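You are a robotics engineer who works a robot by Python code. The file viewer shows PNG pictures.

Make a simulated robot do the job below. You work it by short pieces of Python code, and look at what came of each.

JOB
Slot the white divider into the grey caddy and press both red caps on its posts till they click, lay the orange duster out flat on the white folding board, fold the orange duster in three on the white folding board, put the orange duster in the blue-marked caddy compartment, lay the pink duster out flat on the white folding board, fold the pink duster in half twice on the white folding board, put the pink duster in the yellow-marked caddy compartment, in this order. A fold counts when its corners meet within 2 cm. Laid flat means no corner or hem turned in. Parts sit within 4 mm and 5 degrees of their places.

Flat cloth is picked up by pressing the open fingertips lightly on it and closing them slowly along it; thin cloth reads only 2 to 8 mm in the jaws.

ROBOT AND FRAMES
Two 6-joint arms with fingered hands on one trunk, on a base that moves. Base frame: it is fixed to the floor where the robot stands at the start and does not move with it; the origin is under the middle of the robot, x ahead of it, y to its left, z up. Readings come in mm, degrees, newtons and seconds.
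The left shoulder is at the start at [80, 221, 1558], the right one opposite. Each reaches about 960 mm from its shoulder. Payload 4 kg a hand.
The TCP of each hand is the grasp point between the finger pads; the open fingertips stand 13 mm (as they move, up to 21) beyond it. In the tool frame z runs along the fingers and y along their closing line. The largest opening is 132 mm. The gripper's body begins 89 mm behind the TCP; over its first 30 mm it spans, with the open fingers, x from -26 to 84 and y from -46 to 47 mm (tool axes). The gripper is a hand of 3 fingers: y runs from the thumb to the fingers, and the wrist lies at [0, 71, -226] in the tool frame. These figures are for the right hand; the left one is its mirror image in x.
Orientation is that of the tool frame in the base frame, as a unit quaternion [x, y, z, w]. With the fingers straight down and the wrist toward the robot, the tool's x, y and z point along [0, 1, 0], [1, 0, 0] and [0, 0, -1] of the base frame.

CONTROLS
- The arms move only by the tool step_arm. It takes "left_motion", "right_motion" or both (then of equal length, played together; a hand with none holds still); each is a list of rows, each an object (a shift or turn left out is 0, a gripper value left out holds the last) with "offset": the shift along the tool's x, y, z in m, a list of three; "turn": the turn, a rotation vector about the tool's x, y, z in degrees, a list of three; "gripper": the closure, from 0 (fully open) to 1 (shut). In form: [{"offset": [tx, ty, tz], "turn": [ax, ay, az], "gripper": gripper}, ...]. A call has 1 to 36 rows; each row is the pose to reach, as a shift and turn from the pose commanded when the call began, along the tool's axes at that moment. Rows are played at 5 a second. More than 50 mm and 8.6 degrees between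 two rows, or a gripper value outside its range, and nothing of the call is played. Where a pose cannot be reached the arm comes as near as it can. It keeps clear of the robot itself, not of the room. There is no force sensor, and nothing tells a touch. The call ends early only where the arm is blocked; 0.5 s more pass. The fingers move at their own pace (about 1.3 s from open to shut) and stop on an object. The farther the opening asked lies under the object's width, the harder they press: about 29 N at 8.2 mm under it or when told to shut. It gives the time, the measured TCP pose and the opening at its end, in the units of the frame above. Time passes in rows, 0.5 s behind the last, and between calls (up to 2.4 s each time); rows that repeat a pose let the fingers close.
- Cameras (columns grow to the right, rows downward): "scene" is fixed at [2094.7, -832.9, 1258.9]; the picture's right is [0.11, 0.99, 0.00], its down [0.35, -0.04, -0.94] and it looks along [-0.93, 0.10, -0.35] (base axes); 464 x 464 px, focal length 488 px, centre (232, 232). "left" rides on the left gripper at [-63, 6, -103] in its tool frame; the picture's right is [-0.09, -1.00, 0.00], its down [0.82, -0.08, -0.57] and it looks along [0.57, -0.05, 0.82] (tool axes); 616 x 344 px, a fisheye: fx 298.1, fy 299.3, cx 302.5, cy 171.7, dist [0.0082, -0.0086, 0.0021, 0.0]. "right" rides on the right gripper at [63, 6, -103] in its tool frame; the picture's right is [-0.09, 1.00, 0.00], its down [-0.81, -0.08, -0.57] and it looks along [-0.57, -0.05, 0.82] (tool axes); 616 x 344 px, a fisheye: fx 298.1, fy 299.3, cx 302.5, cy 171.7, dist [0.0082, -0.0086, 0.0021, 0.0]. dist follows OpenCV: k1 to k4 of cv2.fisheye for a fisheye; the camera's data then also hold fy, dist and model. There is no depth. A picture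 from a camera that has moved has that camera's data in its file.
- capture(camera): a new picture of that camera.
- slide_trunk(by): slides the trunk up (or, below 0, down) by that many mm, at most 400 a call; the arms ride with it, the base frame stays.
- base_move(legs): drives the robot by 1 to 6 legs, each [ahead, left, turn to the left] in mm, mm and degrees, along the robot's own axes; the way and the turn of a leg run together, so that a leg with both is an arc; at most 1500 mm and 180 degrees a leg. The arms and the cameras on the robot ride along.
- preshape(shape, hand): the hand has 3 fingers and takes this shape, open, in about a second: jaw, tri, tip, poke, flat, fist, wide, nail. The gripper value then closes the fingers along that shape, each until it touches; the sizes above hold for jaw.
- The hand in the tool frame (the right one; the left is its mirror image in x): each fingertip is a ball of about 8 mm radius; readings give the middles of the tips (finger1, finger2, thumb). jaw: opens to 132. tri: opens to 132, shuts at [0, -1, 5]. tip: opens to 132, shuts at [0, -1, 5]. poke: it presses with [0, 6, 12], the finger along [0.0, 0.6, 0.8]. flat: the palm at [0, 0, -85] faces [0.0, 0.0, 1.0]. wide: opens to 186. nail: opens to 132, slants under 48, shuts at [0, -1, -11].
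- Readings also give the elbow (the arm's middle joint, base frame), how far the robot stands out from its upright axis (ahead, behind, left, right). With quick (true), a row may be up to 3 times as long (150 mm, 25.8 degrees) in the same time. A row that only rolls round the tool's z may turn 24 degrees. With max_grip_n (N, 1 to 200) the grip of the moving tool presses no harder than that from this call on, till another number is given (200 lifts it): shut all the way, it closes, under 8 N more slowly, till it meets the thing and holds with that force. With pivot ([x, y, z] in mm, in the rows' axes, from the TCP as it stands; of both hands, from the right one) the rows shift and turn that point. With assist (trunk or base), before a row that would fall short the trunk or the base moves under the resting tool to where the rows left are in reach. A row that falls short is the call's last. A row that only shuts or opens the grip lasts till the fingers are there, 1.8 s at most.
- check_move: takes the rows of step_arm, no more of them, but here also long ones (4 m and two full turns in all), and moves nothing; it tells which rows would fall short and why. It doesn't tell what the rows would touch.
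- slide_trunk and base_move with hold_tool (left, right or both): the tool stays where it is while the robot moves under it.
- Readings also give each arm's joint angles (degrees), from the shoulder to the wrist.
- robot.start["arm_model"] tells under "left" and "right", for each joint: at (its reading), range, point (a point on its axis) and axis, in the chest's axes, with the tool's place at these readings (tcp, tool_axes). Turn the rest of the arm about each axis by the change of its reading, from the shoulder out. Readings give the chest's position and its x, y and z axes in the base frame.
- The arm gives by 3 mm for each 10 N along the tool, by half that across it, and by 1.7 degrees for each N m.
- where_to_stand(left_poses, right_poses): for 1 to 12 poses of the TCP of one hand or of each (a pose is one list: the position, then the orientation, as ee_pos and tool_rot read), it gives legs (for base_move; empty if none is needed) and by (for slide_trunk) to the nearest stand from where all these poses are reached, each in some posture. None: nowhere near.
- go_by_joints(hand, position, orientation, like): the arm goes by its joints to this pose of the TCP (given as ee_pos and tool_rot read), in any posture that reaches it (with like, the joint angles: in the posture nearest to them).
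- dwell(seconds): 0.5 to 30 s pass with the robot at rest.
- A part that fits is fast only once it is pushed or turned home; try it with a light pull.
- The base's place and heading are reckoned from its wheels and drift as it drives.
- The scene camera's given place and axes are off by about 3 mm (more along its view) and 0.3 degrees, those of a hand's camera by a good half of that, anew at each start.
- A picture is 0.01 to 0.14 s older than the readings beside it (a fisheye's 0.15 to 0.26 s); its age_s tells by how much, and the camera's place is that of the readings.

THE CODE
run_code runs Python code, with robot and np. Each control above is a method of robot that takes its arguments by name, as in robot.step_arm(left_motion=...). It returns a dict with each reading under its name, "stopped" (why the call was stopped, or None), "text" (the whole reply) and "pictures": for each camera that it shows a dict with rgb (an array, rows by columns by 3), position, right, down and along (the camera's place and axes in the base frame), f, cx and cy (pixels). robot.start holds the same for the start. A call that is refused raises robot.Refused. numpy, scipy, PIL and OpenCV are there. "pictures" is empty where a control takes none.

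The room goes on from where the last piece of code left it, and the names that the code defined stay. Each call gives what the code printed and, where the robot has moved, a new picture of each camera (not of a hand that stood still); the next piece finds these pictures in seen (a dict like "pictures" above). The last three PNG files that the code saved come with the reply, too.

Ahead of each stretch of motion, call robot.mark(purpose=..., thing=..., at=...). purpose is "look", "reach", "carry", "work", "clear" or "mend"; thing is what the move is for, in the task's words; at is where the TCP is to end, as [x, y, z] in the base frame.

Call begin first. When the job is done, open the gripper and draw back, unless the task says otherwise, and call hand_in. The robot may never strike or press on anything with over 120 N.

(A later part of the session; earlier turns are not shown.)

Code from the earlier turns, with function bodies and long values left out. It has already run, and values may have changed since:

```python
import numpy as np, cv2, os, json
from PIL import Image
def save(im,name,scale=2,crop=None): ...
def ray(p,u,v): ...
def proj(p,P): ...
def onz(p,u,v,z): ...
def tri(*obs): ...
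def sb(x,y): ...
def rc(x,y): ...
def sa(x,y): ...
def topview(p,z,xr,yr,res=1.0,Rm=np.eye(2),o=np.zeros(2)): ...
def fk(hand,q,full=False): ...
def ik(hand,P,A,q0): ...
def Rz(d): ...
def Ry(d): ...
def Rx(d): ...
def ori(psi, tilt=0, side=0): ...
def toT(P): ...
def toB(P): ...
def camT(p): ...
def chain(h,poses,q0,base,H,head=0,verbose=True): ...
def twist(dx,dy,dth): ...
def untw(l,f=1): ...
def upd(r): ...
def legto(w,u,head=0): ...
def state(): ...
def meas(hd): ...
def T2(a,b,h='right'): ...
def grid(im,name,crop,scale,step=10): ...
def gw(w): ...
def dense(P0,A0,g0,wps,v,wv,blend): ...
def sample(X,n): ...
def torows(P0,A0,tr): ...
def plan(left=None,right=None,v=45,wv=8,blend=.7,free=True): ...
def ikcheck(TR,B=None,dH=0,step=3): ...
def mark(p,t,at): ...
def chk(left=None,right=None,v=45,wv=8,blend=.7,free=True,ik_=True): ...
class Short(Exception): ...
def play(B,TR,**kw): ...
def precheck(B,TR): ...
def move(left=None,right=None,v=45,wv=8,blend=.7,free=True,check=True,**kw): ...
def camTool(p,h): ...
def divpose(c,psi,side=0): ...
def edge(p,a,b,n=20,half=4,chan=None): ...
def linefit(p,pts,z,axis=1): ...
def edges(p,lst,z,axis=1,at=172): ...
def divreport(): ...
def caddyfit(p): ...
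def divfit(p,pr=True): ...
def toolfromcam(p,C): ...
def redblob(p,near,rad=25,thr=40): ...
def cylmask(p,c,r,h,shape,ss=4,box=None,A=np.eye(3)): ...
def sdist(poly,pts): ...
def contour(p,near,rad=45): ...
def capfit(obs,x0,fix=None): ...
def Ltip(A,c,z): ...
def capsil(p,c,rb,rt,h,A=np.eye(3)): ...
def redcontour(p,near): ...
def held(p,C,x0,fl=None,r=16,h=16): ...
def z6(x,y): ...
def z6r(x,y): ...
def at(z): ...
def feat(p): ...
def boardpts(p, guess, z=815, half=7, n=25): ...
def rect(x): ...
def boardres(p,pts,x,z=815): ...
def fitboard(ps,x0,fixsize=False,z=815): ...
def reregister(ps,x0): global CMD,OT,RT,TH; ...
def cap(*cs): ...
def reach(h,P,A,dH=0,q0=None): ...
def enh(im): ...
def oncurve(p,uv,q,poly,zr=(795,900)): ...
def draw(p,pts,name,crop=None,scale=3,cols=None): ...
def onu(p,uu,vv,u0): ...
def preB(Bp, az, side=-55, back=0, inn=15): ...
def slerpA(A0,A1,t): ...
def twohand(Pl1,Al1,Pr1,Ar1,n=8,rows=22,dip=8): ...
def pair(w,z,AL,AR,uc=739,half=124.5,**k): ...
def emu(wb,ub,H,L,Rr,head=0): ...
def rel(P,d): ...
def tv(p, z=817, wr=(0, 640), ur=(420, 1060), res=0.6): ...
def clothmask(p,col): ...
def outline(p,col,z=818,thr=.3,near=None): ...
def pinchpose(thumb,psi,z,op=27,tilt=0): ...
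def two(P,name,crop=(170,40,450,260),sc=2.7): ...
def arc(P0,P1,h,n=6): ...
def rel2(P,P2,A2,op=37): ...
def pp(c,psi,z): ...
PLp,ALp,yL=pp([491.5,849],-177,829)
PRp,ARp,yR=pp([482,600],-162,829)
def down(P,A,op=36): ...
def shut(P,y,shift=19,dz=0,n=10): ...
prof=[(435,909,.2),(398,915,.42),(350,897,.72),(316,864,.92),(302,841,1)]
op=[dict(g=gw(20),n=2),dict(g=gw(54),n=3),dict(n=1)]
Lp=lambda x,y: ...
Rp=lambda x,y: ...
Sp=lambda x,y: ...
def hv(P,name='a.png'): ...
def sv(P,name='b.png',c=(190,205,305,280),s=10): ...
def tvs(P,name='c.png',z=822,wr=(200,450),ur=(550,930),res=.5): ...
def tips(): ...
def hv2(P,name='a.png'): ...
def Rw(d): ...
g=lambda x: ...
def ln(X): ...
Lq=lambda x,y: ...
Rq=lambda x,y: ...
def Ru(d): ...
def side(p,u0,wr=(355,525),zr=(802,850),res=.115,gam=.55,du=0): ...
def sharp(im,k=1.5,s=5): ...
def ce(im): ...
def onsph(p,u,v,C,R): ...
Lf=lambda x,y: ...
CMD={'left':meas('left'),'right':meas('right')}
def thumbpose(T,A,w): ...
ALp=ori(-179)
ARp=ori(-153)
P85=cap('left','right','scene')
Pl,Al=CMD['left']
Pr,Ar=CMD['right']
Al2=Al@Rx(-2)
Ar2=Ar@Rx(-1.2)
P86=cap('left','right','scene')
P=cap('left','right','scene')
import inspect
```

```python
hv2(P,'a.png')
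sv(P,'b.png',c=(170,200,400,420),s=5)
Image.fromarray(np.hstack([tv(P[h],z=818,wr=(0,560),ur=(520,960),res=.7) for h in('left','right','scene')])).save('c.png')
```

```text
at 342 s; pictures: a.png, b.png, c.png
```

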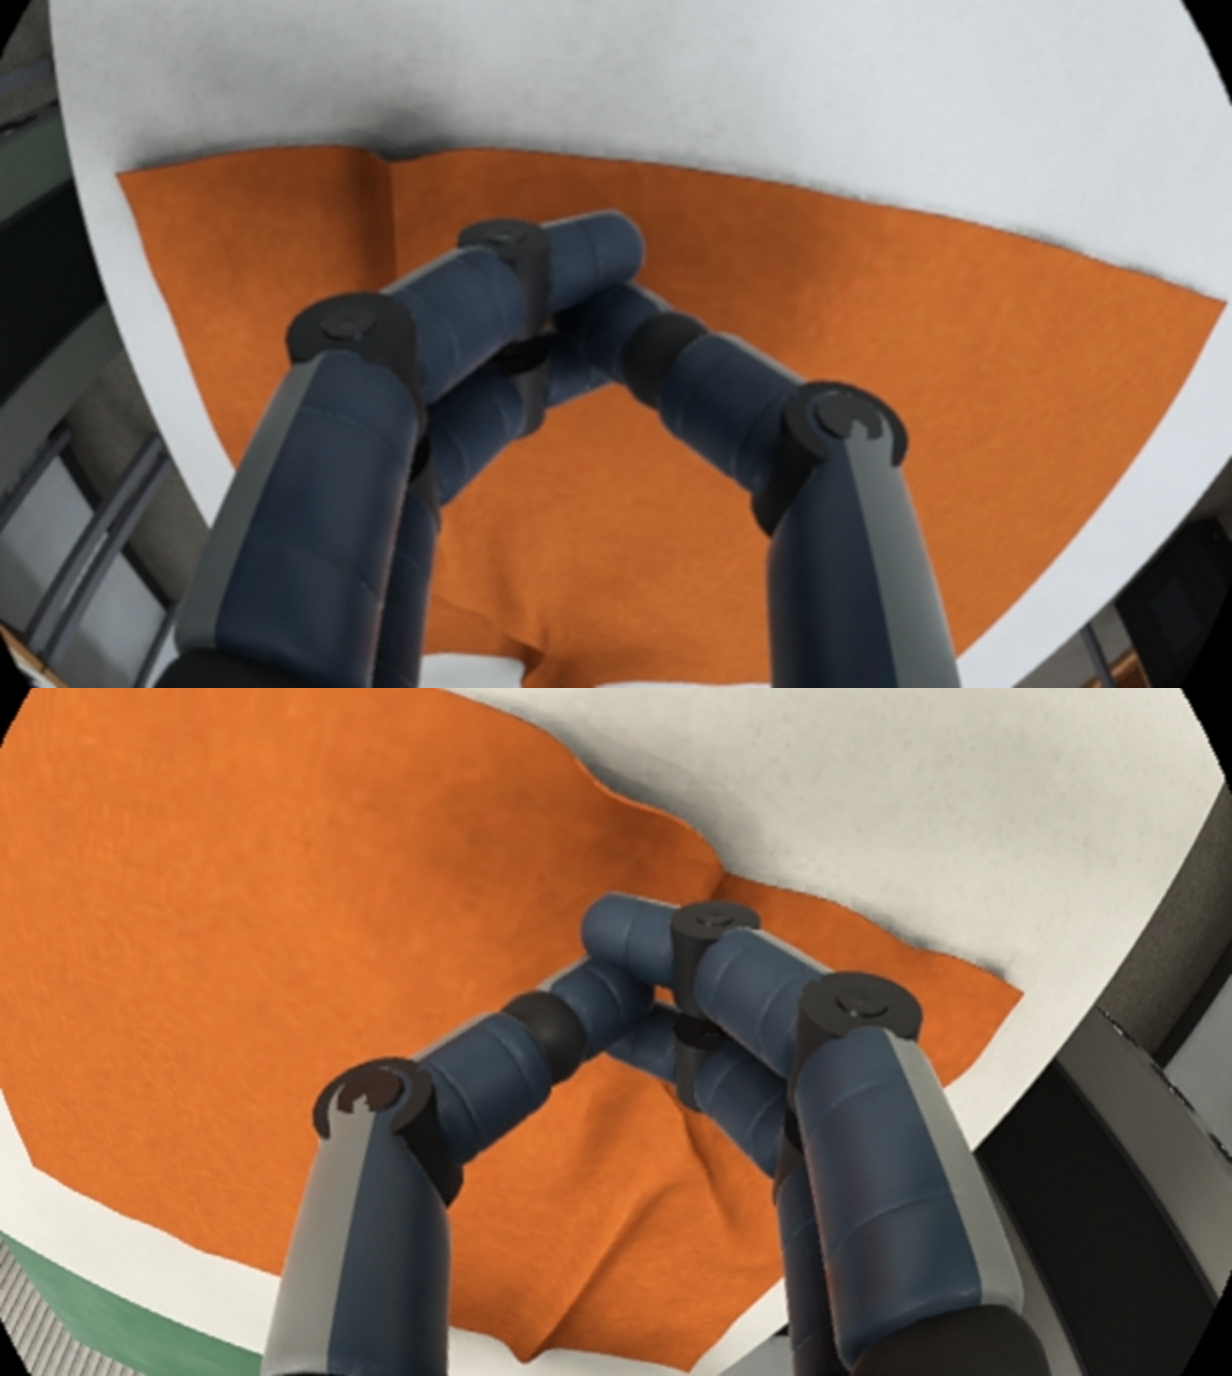

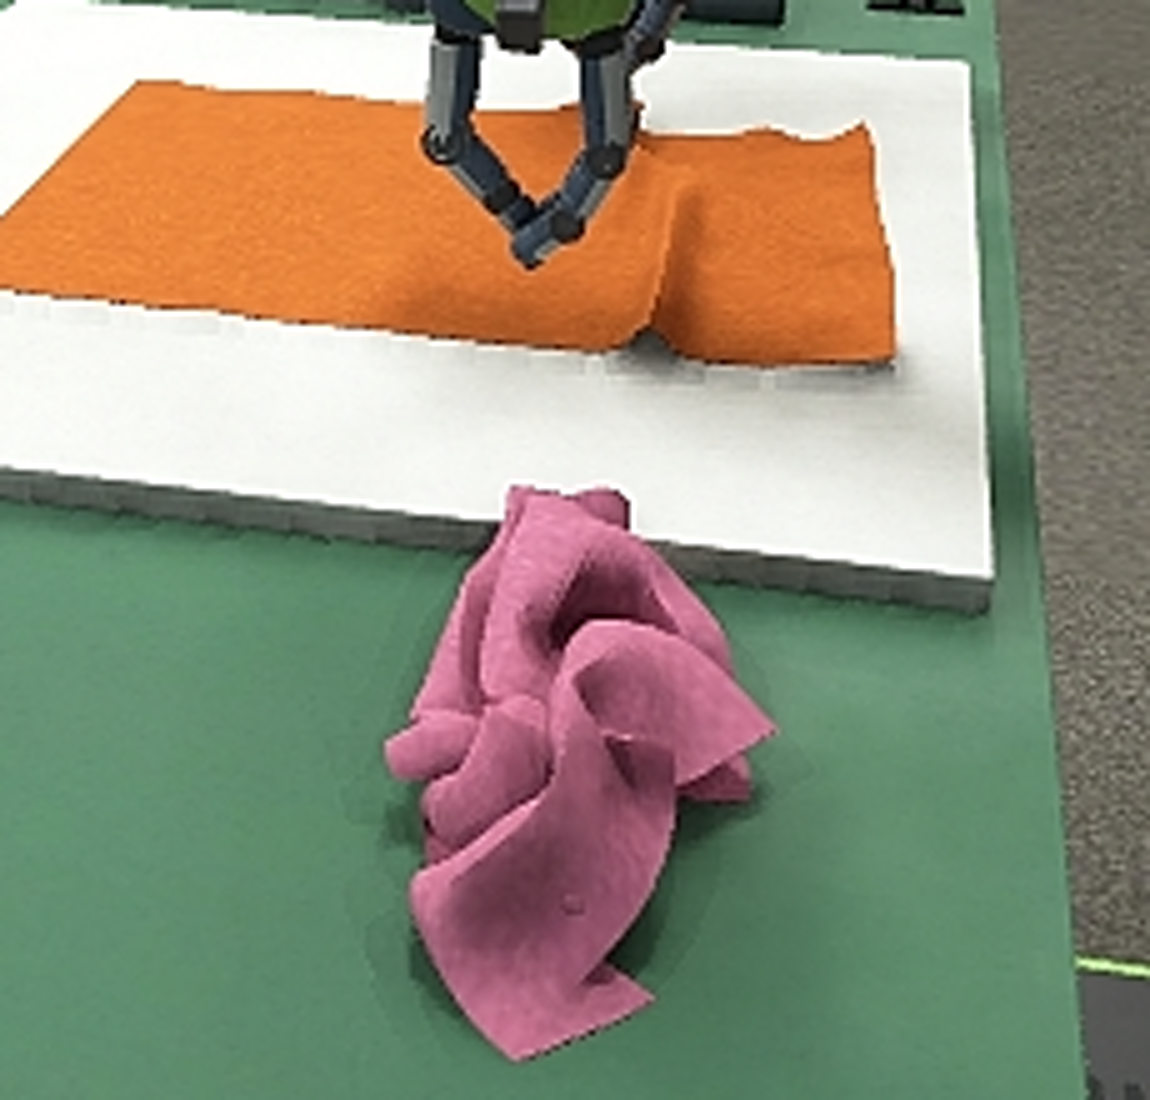

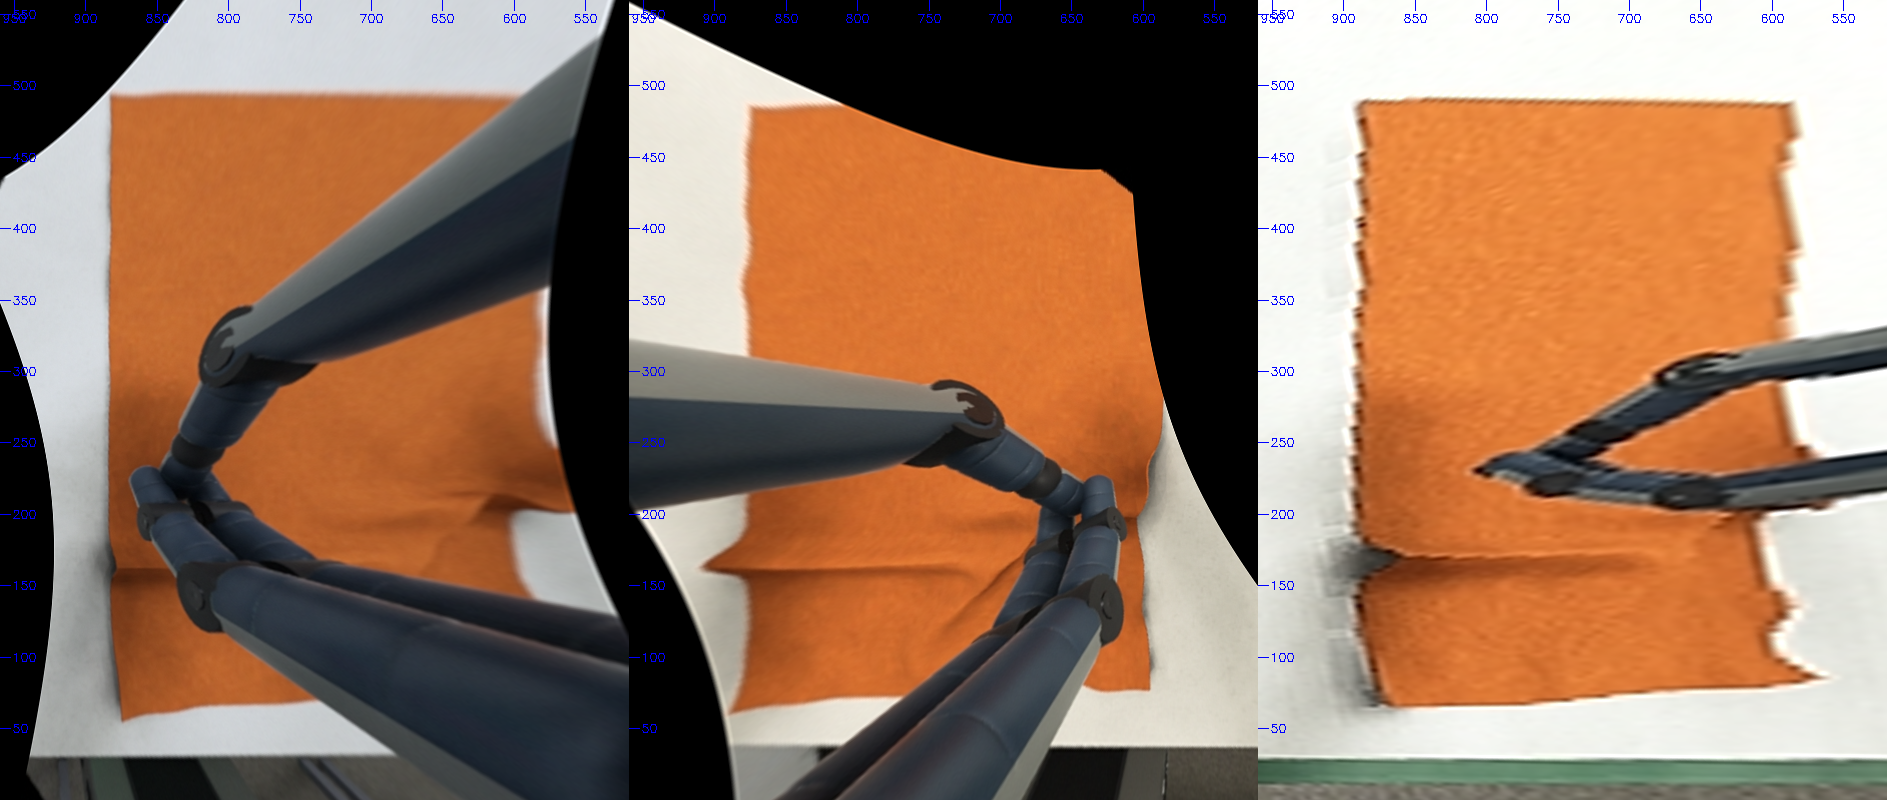

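```python
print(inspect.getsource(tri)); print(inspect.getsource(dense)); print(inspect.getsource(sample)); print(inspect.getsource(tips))
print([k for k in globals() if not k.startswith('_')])
def up(p,c,s=10,gam=1.): 
    im=cv2.resize(p['rgb'][c[1]:c[3],c[0]:c[2]],None,fx=s,fy=s,interpolation=cv2.INTER_CUBIC); return (255*(im/255.)**gam).astype(np.uint8)
Image.fromarray(np.vstack([up(P['left'],(40,55,240,135),7),up(P['right'],(350,80,550,200),7)])).save('a.png')
sv(P,'b.png',c=(270,205,380,290),s=12)
tips()
```

```text
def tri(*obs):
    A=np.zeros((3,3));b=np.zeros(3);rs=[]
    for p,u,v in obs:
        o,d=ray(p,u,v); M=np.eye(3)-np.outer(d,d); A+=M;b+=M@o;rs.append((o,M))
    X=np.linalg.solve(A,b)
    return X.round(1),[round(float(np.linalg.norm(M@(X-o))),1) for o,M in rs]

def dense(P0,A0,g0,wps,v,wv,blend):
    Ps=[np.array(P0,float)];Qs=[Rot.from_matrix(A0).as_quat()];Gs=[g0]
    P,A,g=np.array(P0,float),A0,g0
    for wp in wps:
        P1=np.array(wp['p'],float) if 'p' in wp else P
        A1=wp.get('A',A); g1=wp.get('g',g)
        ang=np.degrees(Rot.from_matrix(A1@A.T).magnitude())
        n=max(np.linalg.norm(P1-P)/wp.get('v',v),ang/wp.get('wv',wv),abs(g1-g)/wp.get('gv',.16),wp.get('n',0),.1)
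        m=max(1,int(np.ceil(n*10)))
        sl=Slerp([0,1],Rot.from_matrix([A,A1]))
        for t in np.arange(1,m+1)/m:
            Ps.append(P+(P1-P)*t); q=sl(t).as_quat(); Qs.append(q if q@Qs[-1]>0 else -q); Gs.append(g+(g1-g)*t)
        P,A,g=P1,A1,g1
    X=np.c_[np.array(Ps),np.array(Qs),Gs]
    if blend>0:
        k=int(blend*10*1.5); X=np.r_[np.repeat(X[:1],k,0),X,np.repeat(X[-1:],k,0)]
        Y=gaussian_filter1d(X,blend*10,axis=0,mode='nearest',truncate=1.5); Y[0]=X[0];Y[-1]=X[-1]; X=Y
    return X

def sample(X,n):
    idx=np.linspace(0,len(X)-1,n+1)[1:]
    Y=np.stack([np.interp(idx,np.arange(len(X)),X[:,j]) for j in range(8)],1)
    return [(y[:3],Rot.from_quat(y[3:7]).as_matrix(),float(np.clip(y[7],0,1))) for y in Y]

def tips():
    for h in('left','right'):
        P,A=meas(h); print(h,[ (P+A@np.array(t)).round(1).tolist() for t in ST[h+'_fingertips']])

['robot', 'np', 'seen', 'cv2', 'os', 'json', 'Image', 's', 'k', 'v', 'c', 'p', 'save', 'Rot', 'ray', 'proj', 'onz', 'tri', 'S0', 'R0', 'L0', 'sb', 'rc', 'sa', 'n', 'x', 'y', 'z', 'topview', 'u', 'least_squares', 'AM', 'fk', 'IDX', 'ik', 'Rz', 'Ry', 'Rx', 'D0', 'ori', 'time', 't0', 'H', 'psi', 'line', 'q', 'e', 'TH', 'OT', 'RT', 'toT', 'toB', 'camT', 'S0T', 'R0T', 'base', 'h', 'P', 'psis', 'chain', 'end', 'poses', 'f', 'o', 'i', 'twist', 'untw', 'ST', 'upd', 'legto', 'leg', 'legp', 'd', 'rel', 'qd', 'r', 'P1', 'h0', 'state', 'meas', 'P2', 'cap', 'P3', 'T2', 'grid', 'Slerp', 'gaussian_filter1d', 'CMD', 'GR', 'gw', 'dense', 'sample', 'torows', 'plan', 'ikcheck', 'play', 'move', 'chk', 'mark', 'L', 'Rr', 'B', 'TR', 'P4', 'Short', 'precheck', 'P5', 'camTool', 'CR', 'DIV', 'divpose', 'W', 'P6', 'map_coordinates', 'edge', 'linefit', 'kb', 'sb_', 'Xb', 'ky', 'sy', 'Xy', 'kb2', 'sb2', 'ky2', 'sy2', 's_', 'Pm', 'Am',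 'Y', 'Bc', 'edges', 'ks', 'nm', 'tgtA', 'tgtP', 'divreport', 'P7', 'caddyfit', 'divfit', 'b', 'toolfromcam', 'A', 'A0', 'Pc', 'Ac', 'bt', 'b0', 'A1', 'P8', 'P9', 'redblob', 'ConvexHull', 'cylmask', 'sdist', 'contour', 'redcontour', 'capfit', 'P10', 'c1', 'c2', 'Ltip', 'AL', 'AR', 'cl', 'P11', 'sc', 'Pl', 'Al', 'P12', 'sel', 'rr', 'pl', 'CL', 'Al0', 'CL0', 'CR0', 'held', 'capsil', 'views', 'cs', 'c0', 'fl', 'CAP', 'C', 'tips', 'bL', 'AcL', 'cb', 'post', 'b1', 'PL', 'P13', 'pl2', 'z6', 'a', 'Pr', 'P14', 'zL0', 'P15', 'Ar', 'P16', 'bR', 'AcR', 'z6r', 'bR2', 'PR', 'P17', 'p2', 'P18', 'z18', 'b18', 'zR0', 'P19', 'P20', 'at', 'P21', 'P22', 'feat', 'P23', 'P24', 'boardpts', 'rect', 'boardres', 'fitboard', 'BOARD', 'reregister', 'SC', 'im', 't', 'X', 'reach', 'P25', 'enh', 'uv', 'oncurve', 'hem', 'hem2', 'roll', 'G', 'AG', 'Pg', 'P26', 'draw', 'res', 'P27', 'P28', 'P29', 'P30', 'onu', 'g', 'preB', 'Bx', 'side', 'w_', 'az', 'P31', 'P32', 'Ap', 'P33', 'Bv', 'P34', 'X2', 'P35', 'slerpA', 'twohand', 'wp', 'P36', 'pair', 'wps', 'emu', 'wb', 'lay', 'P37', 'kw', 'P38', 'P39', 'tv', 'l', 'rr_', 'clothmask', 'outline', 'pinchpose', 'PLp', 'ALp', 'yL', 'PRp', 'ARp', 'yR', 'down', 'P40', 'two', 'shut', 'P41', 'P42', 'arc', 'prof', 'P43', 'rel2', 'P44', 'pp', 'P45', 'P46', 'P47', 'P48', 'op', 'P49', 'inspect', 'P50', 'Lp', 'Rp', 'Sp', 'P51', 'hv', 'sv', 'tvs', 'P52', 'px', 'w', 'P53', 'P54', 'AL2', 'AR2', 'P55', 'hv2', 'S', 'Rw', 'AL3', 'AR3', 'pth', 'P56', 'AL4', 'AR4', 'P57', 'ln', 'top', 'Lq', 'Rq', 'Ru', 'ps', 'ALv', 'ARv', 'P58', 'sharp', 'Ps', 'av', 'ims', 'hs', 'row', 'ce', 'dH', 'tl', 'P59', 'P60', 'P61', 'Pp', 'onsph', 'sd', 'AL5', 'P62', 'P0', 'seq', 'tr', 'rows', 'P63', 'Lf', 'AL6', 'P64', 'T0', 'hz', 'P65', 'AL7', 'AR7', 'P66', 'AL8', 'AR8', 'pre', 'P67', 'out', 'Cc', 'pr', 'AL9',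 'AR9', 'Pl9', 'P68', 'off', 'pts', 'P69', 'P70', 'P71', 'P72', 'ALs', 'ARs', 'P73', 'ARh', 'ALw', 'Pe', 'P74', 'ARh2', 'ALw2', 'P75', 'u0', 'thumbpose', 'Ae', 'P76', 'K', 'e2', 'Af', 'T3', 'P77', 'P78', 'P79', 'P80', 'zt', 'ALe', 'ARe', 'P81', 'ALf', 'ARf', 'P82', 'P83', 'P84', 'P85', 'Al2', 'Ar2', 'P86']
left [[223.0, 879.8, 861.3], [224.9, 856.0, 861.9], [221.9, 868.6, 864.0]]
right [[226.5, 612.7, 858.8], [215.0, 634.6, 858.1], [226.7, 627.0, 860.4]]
at 342 s; pictures: a.png, b.png
```

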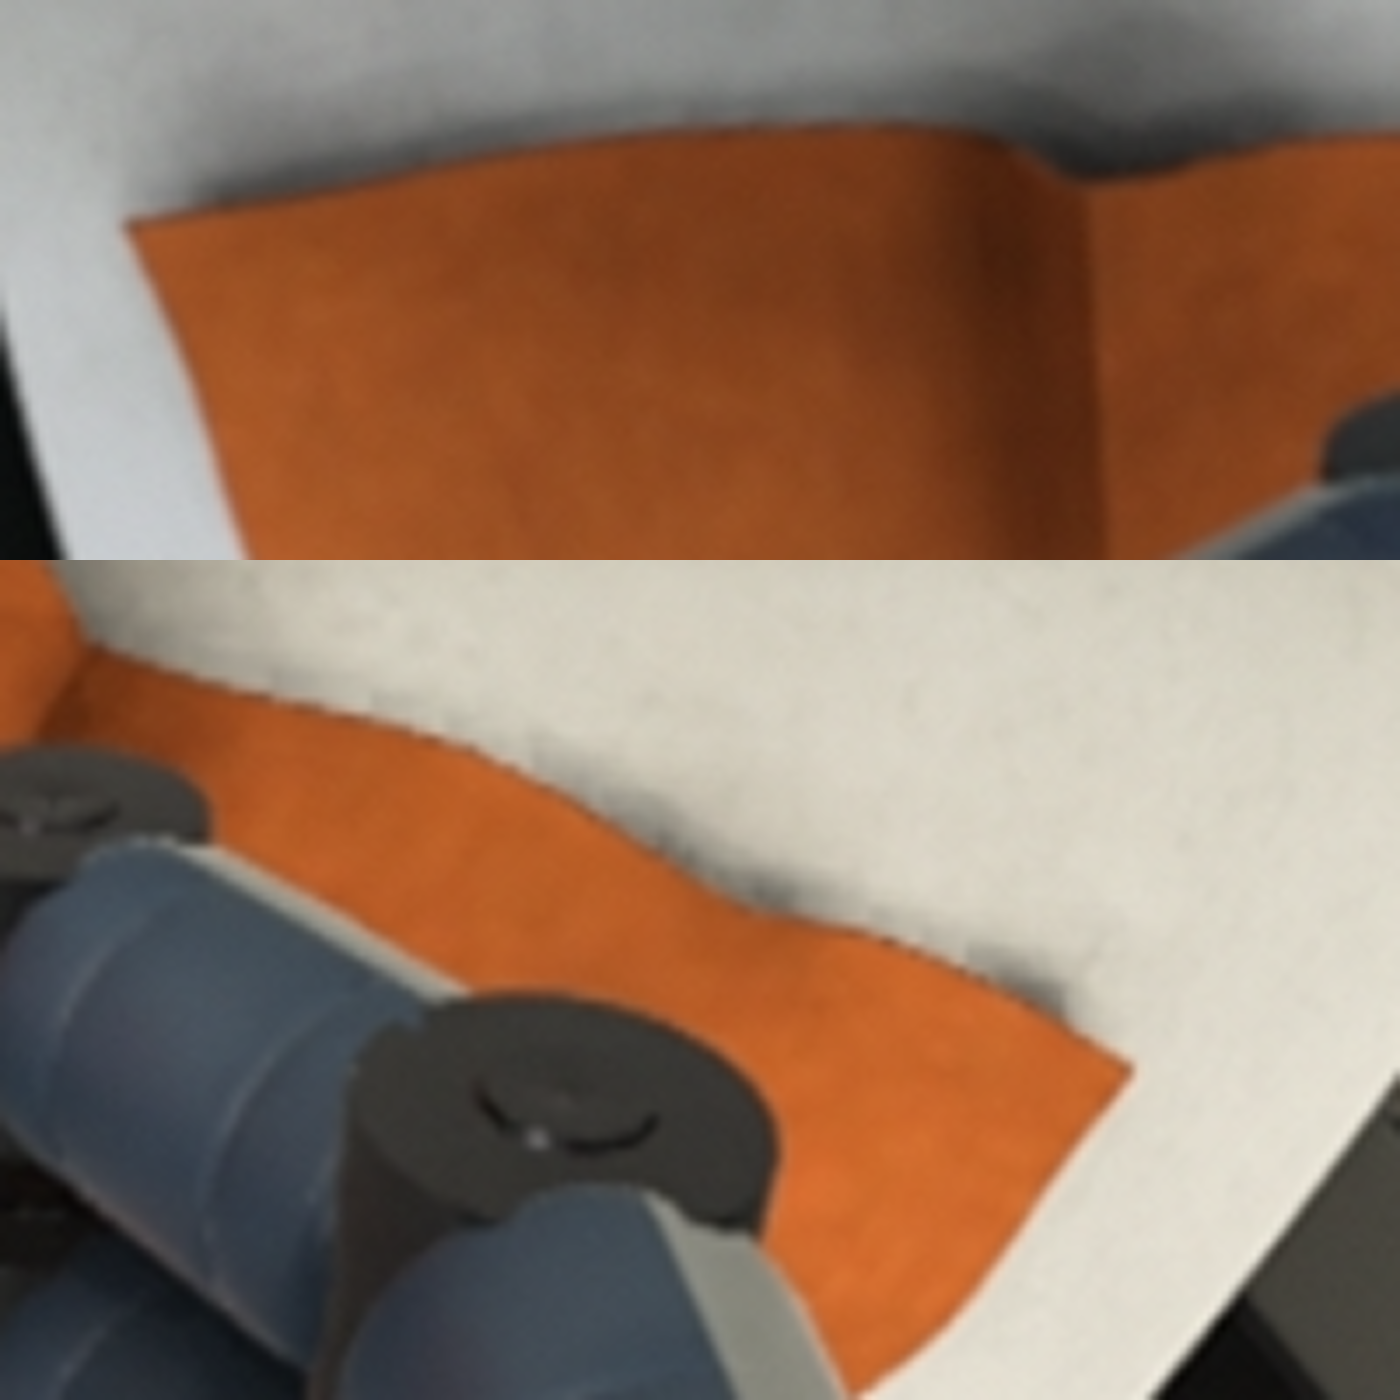

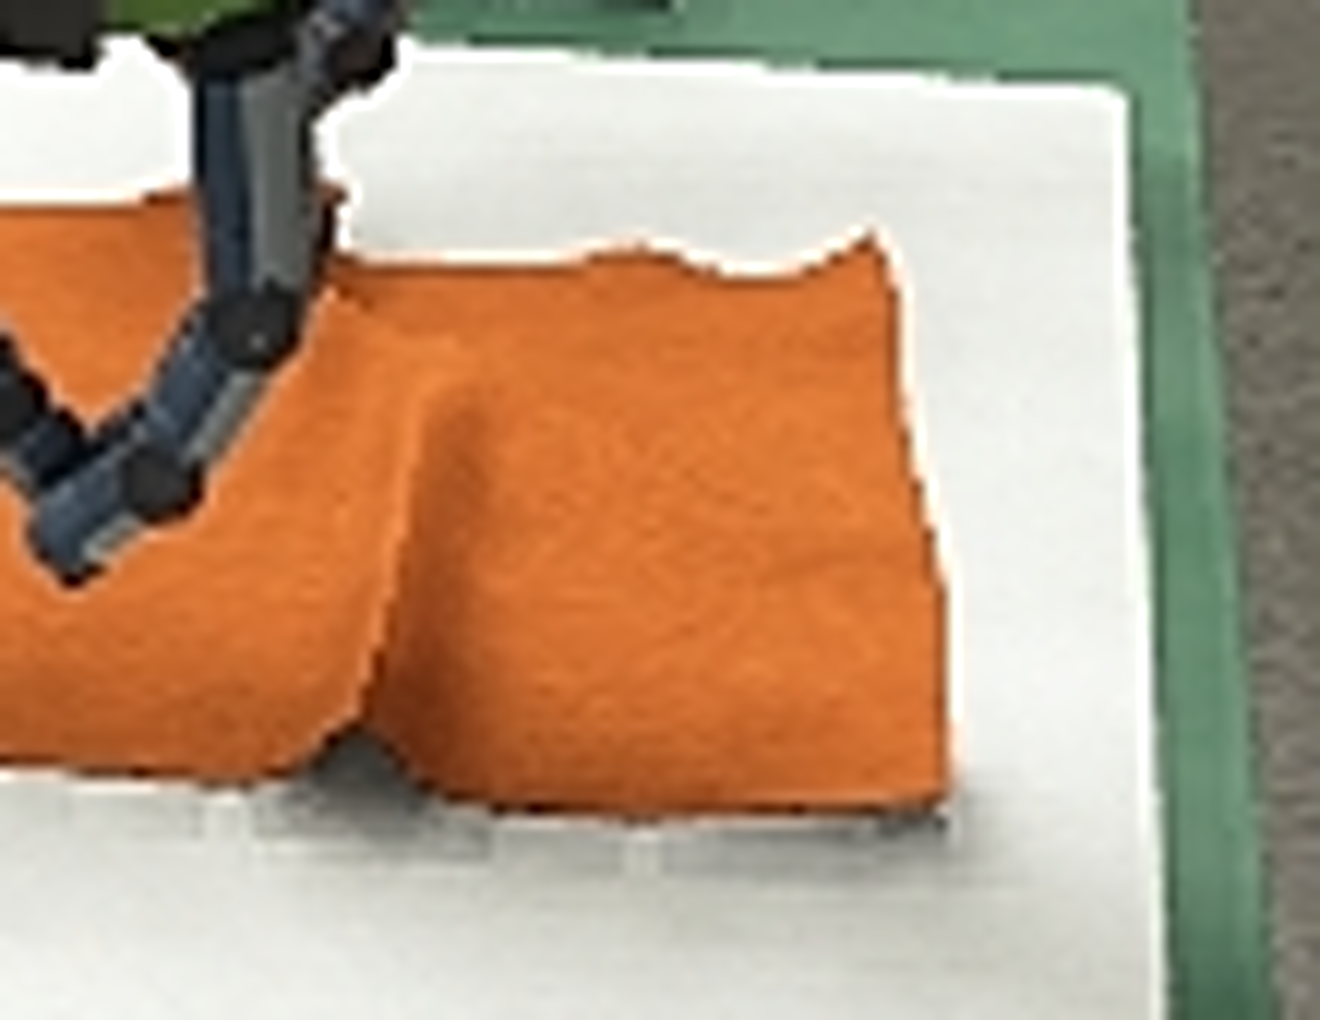

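```python
def px(c,s,x,y): return (c[0]+(x+.5)/s-.5, c[1]+(y+.5)/s-.5)
lL=px((40,55),7,122,222); rR=px((350,80),7,1135,1068-560)
sL=px((270,205),12,950,800); sR=px((270,205),12,875,225)
print('left corner',tri((P['left'],*lL),(P['scene'],*sL)), tri((P['left'],*lL),(P['right'],344.3,341.5)))
print('right corner',tri((P['right'],*rR),(P['scene'],*sR)))
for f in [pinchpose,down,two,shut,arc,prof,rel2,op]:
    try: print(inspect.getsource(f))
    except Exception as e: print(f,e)
print(PLp,PRp,yL,yR, ALp.round(2),ARp.round(2))
```

```text
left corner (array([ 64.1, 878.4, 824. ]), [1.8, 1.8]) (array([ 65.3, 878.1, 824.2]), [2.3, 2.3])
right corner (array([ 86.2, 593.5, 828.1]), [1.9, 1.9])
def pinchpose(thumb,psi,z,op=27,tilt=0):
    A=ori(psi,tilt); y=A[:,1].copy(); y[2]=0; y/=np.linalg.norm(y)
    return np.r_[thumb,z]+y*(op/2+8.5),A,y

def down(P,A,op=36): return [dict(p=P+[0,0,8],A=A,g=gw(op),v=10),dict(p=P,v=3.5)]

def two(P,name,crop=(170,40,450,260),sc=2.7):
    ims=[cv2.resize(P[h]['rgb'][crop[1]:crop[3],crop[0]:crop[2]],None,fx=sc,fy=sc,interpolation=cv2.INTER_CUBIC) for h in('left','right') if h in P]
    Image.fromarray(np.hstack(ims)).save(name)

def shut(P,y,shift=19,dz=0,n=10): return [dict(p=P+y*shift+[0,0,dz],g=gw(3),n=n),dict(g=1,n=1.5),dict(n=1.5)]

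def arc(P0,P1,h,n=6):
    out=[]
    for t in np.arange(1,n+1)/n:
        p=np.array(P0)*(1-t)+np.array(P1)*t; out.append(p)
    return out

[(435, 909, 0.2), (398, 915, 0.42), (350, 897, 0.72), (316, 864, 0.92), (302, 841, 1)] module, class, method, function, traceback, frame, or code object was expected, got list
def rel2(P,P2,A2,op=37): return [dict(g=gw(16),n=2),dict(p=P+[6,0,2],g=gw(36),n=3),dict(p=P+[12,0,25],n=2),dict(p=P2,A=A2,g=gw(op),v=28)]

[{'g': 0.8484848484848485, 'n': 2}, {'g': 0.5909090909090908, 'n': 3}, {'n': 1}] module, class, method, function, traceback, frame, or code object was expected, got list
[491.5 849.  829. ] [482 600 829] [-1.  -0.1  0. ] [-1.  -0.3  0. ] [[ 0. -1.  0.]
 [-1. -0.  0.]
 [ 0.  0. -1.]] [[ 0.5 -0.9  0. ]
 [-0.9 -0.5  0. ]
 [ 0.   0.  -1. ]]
at 342 s; pictures: none, as the robot has not moved
```

```python
for (w,z) in [(75,829),(90,829),(200,950),(350,1095),(430,1040),(520,970),(470,910),(370,840)]:
    print(w,z)
    for h,u_,pss in(('left',865,(-180,-172,-165)),('right',612,(-143,-150,-158))):
        print('   ',h,[(ps,reach(h,[w,u_,z],ori(ps))[1],reach(h,[w,u_,z],ori(ps))[0][-1]) for ps in pss])
```

```text
75 829
    left [(-180, 0.0, -120.0), (-172, 0.0, -109.0), (-165, 0.0, -101.0)]
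    right [(-143, 0.0, 158.0), (-150, 3.6, 172.0), (-158, 17.9, 172.0)]
90 829
    left [(-180, 0.0, -125.0), (-172, 0.0, -113.0), (-165, 0.0, -105.0)]
    right [(-143, 0.0, 154.0), (-150, 0.4, 172.0), (-158, 15.4, 172.0)]
200 950
    left [(-180, 0.0, -156.0), (-172, 0.0, -145.0), (-165, 0.0, -136.0)]
    right [(-143, 0.0, 152.0), (-150, 0.0, 162.0), (-158, 3.7, 172.0)]
350 1095
    left [(-180, 0.0, -169.0), (-172, 0.0, -161.0), (-165, 0.0, -154.0)]
    right [(-143, 0.0, 155.0), (-150, 0.0, 162.0), (-158, 0.0, 170.0)]
430 1040
    left [(-180, 0.0, -169.0), (-172, 0.0, -160.0), (-165, 0.0, -152.0)]
    right [(-143, 0.0, 149.0), (-150, 0.0, 157.0), (-158, 0.0, 167.0)]
520 970
    left [(-180, 0.0, -168.0), (-172, 0.0, -156.0), (-165, 0.0, -146.0)]
    right [(-143, 0.0, 139.0), (-150, 0.0, 149.0), (-158, 0.0, 160.0)]
470 910
    left [(-180, 0.0, -165.0), (-172, 0.0, -152.0), (-165, 0.0, -142.0)]
    right [(-143, 0.0, 137.0), (-150, 0.0, 147.0), (-158, 0.0, 160.0)]
370 840
    left [(-180, 0.0, -160.0), (-172, 0.0, -146.0), (-165, 0.0, -135.0)]
    right [(-143, 0.0, 135.0), (-150, 0.0, 146.0), (-158, 0.0, 161.0)]
at 342 s; pictures: none, as the robot has not moved
```

```python
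PLp,ALp,yL=pinchpose([97,862],-178,829,op=31)
PRp,ARp,yR=pinchpose([114,619],-147,829,op=34)
mark('reach','orange duster, near corners',PLp)
move(left=[dict(p=PLp+[25,0,32],A=ALp,g=gw(31),v=32),dict(p=PLp+[0,0,14],v=16)],right=[dict(p=PRp+[25,0,32],A=ARp,g=gw(34),v=32),dict(p=PRp+[0,0,14],v=16)],free=False)
P87=cap('left','right','scene'); hv(P87); tips()
tvs(P87,'c.png',z=822,wr=(10,250),ur=(540,930),res=.45)
sv(P87,'b.png',c=(270,205,380,290),s=10)
```

```text
left at [ 71.5 861.2 844.2] err [-1.5  0.1  1.2] rot [ 0.1 -0.1 -0.1] w 30.3 H 1557.1 t 344.7
  right at [ 95.5 604.2 843.4] err [ 2.9 -0.9  0.4] rot [ 0.1 -0.2  0.2] w 33.5 H 1557.1 t 344.7
left [[48.5, 873.2, 837.9], [48.8, 849.4, 839.0], [96.4, 862.2, 839.9]]
right [[80.8, 580.7, 837.8], [67.8, 600.5, 839.0], [117.3, 618.1, 839.6]]
at 345 s; pictures: scene, right, left, a.png, c.png, b.png
```

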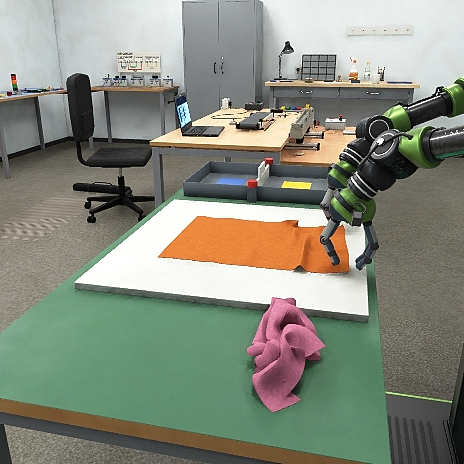

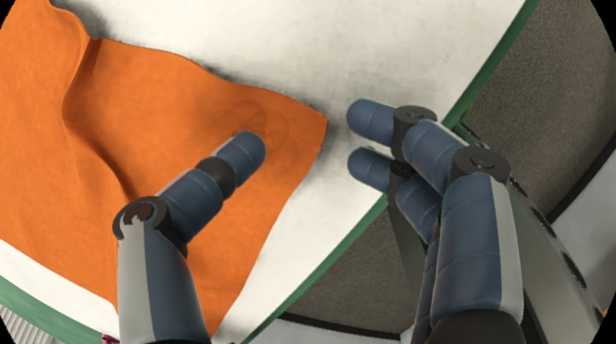

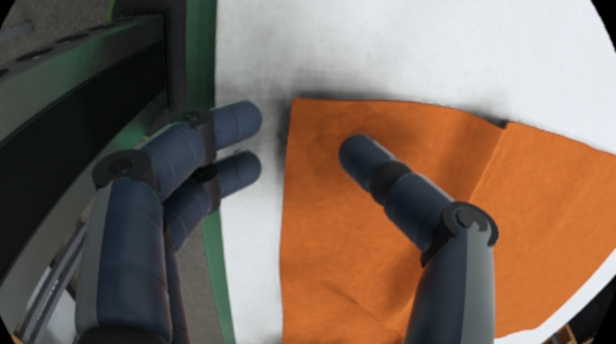

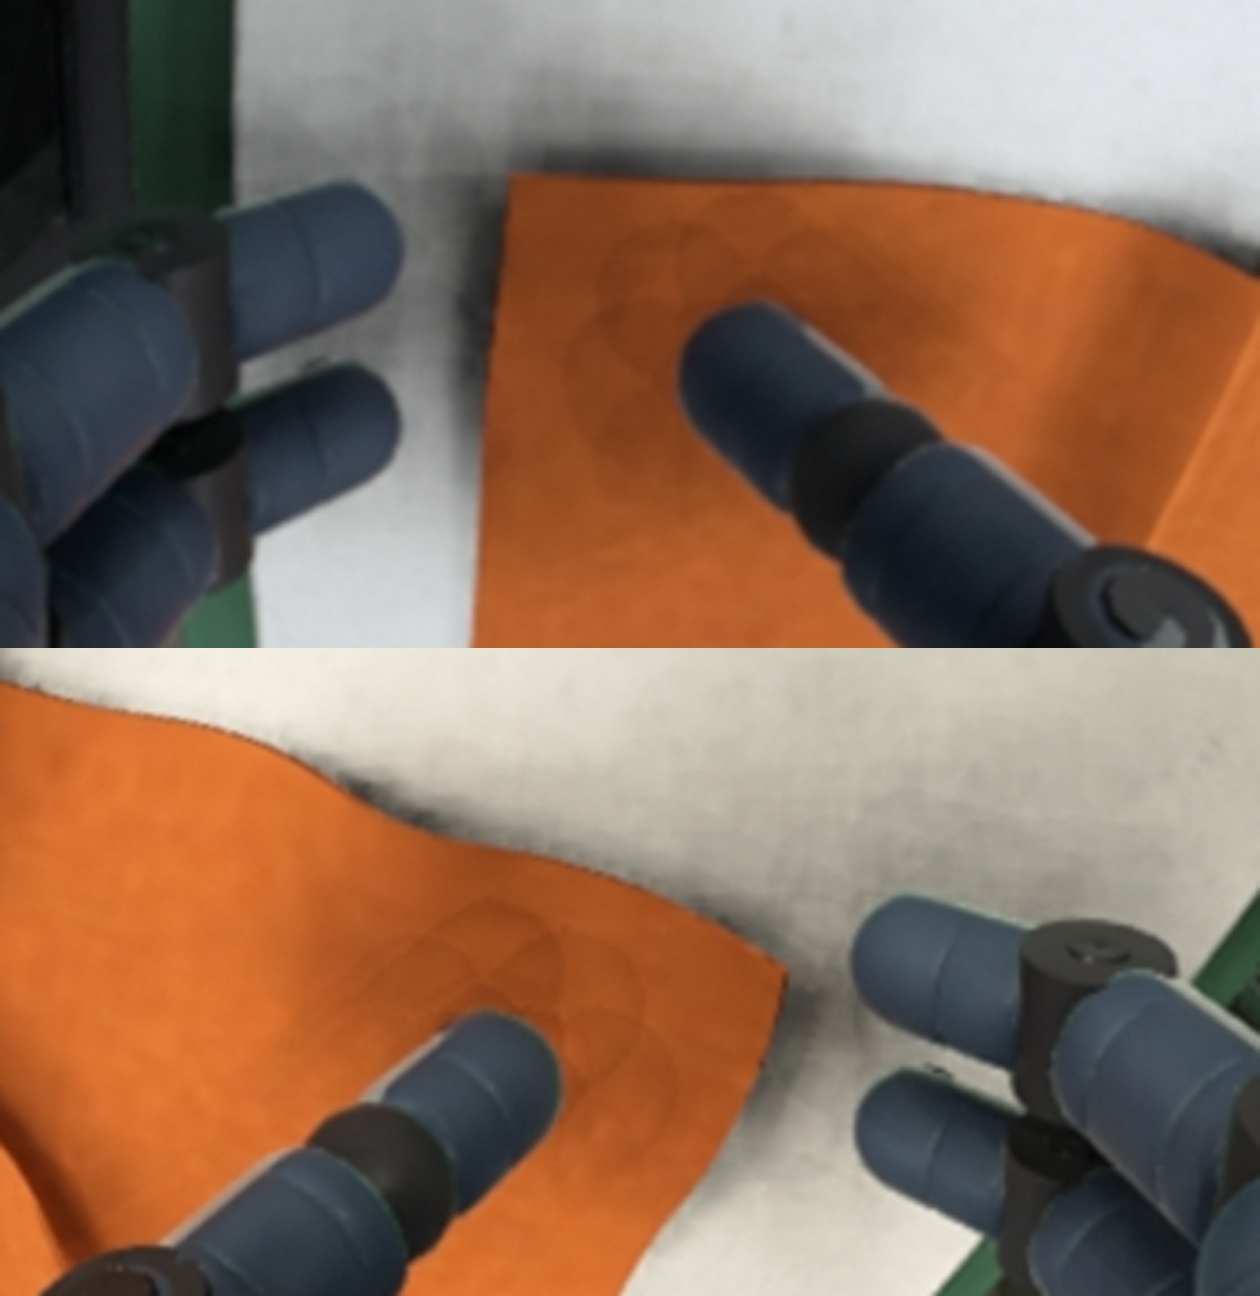

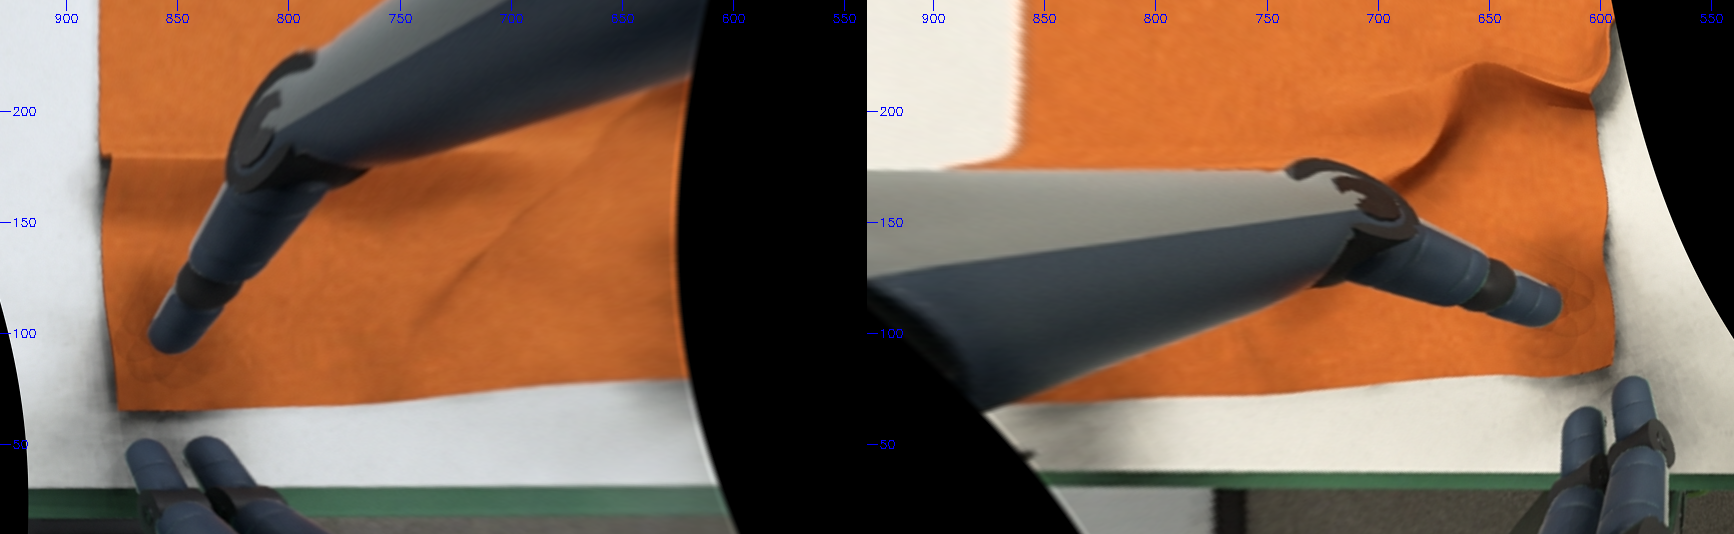

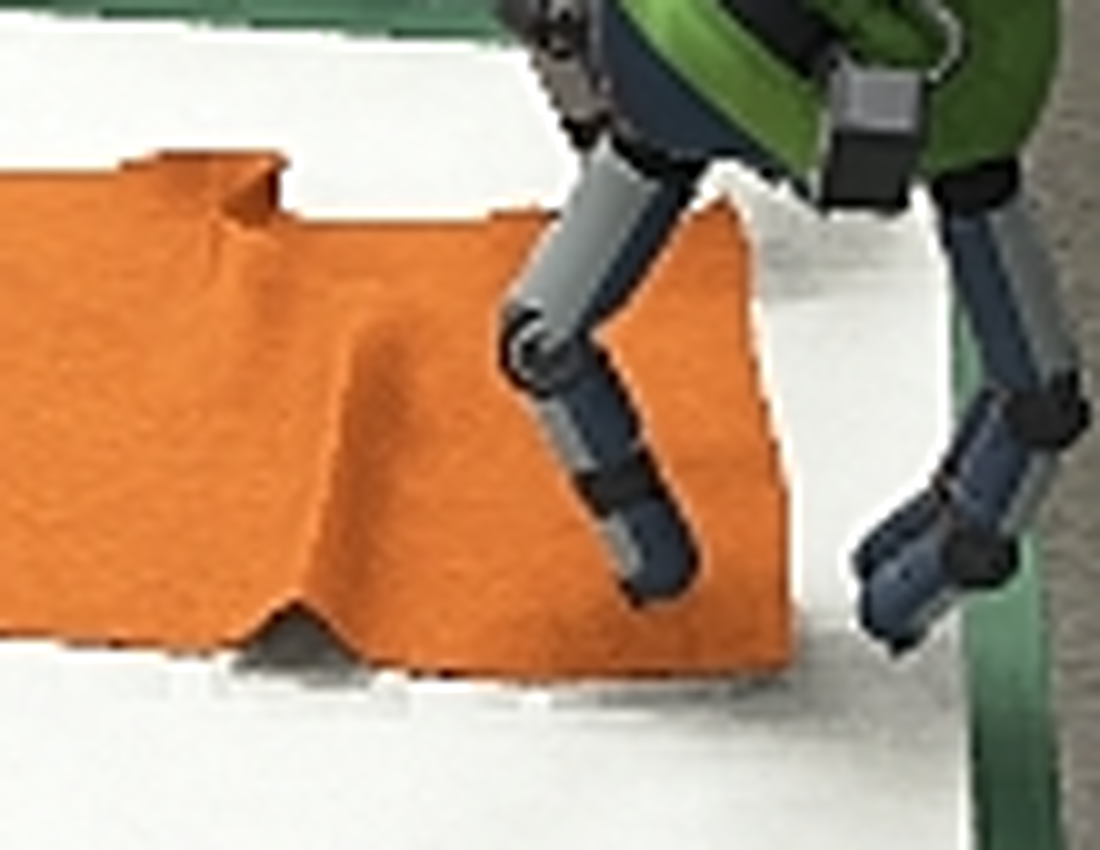

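```python
PLq=PLp+[1,1,-1]; PRq=PRp+[-2,1,-.5]
move(left=[dict(p=PLq+[0,0,5],v=8),dict(p=PLq,v=3.5)],right=[dict(p=PRq+[0,0,5],v=8),dict(p=PRq,v=3.5)],free=False,blend=.4)
tips()
P88=cap('left','right'); hv(P88,'c.png')
move(left=shut(PLq,yL,-14,n=9),right=shut(PRq,yR,-15.5,n=9),free=False,blend=.3)
P89=cap('left','right','scene'); hv(P89); tips()
sv(P89,'b.png',c=(270,205,380,290),s=10)
```

```text
left at [ 74.6 861.5 831.9] err [ 0.6 -0.7  3.9] rot [ 0.1 -0.1 -0.1] w 30.6 H 1555.7 t 345.9
  right at [ 92.4 606.3 831.1] err [1.8 0.1 2.6] rot [ 0.  -0.5  0.2] w 34.2 H 1555.7 t 345.9
left [[51.6, 873.4, 825.6], [51.9, 849.6, 826.7], [98.7, 862.9, 827.2]]
right [[77.7, 582.7, 825.5], [65.2, 603.4, 826.6], [114.2, 620.2, 827.4]]
  left at [ 88.6 862.  830.3] err [ 0.6 -0.7  2.3] rot [ 0.1  0.  -0.1] w 0.0 H 1556.4 t 349.5
  right at [105.5 614.2 828.7] err [ 1.9 -0.3  0.2] rot [ 0.  -0.3  0.2] w 3.0 H 1556.4 t 349.5
left [[91.7, 874.1, 828.1], [92.8, 850.0, 827.4], [87.0, 861.7, 829.1]]
right [[109.0, 601.6, 826.7], [97.6, 623.5, 827.2], [106.2, 615.3, 830.2]]
at 350 s; pictures: scene, right, left, c.png, a.png, b.png
```

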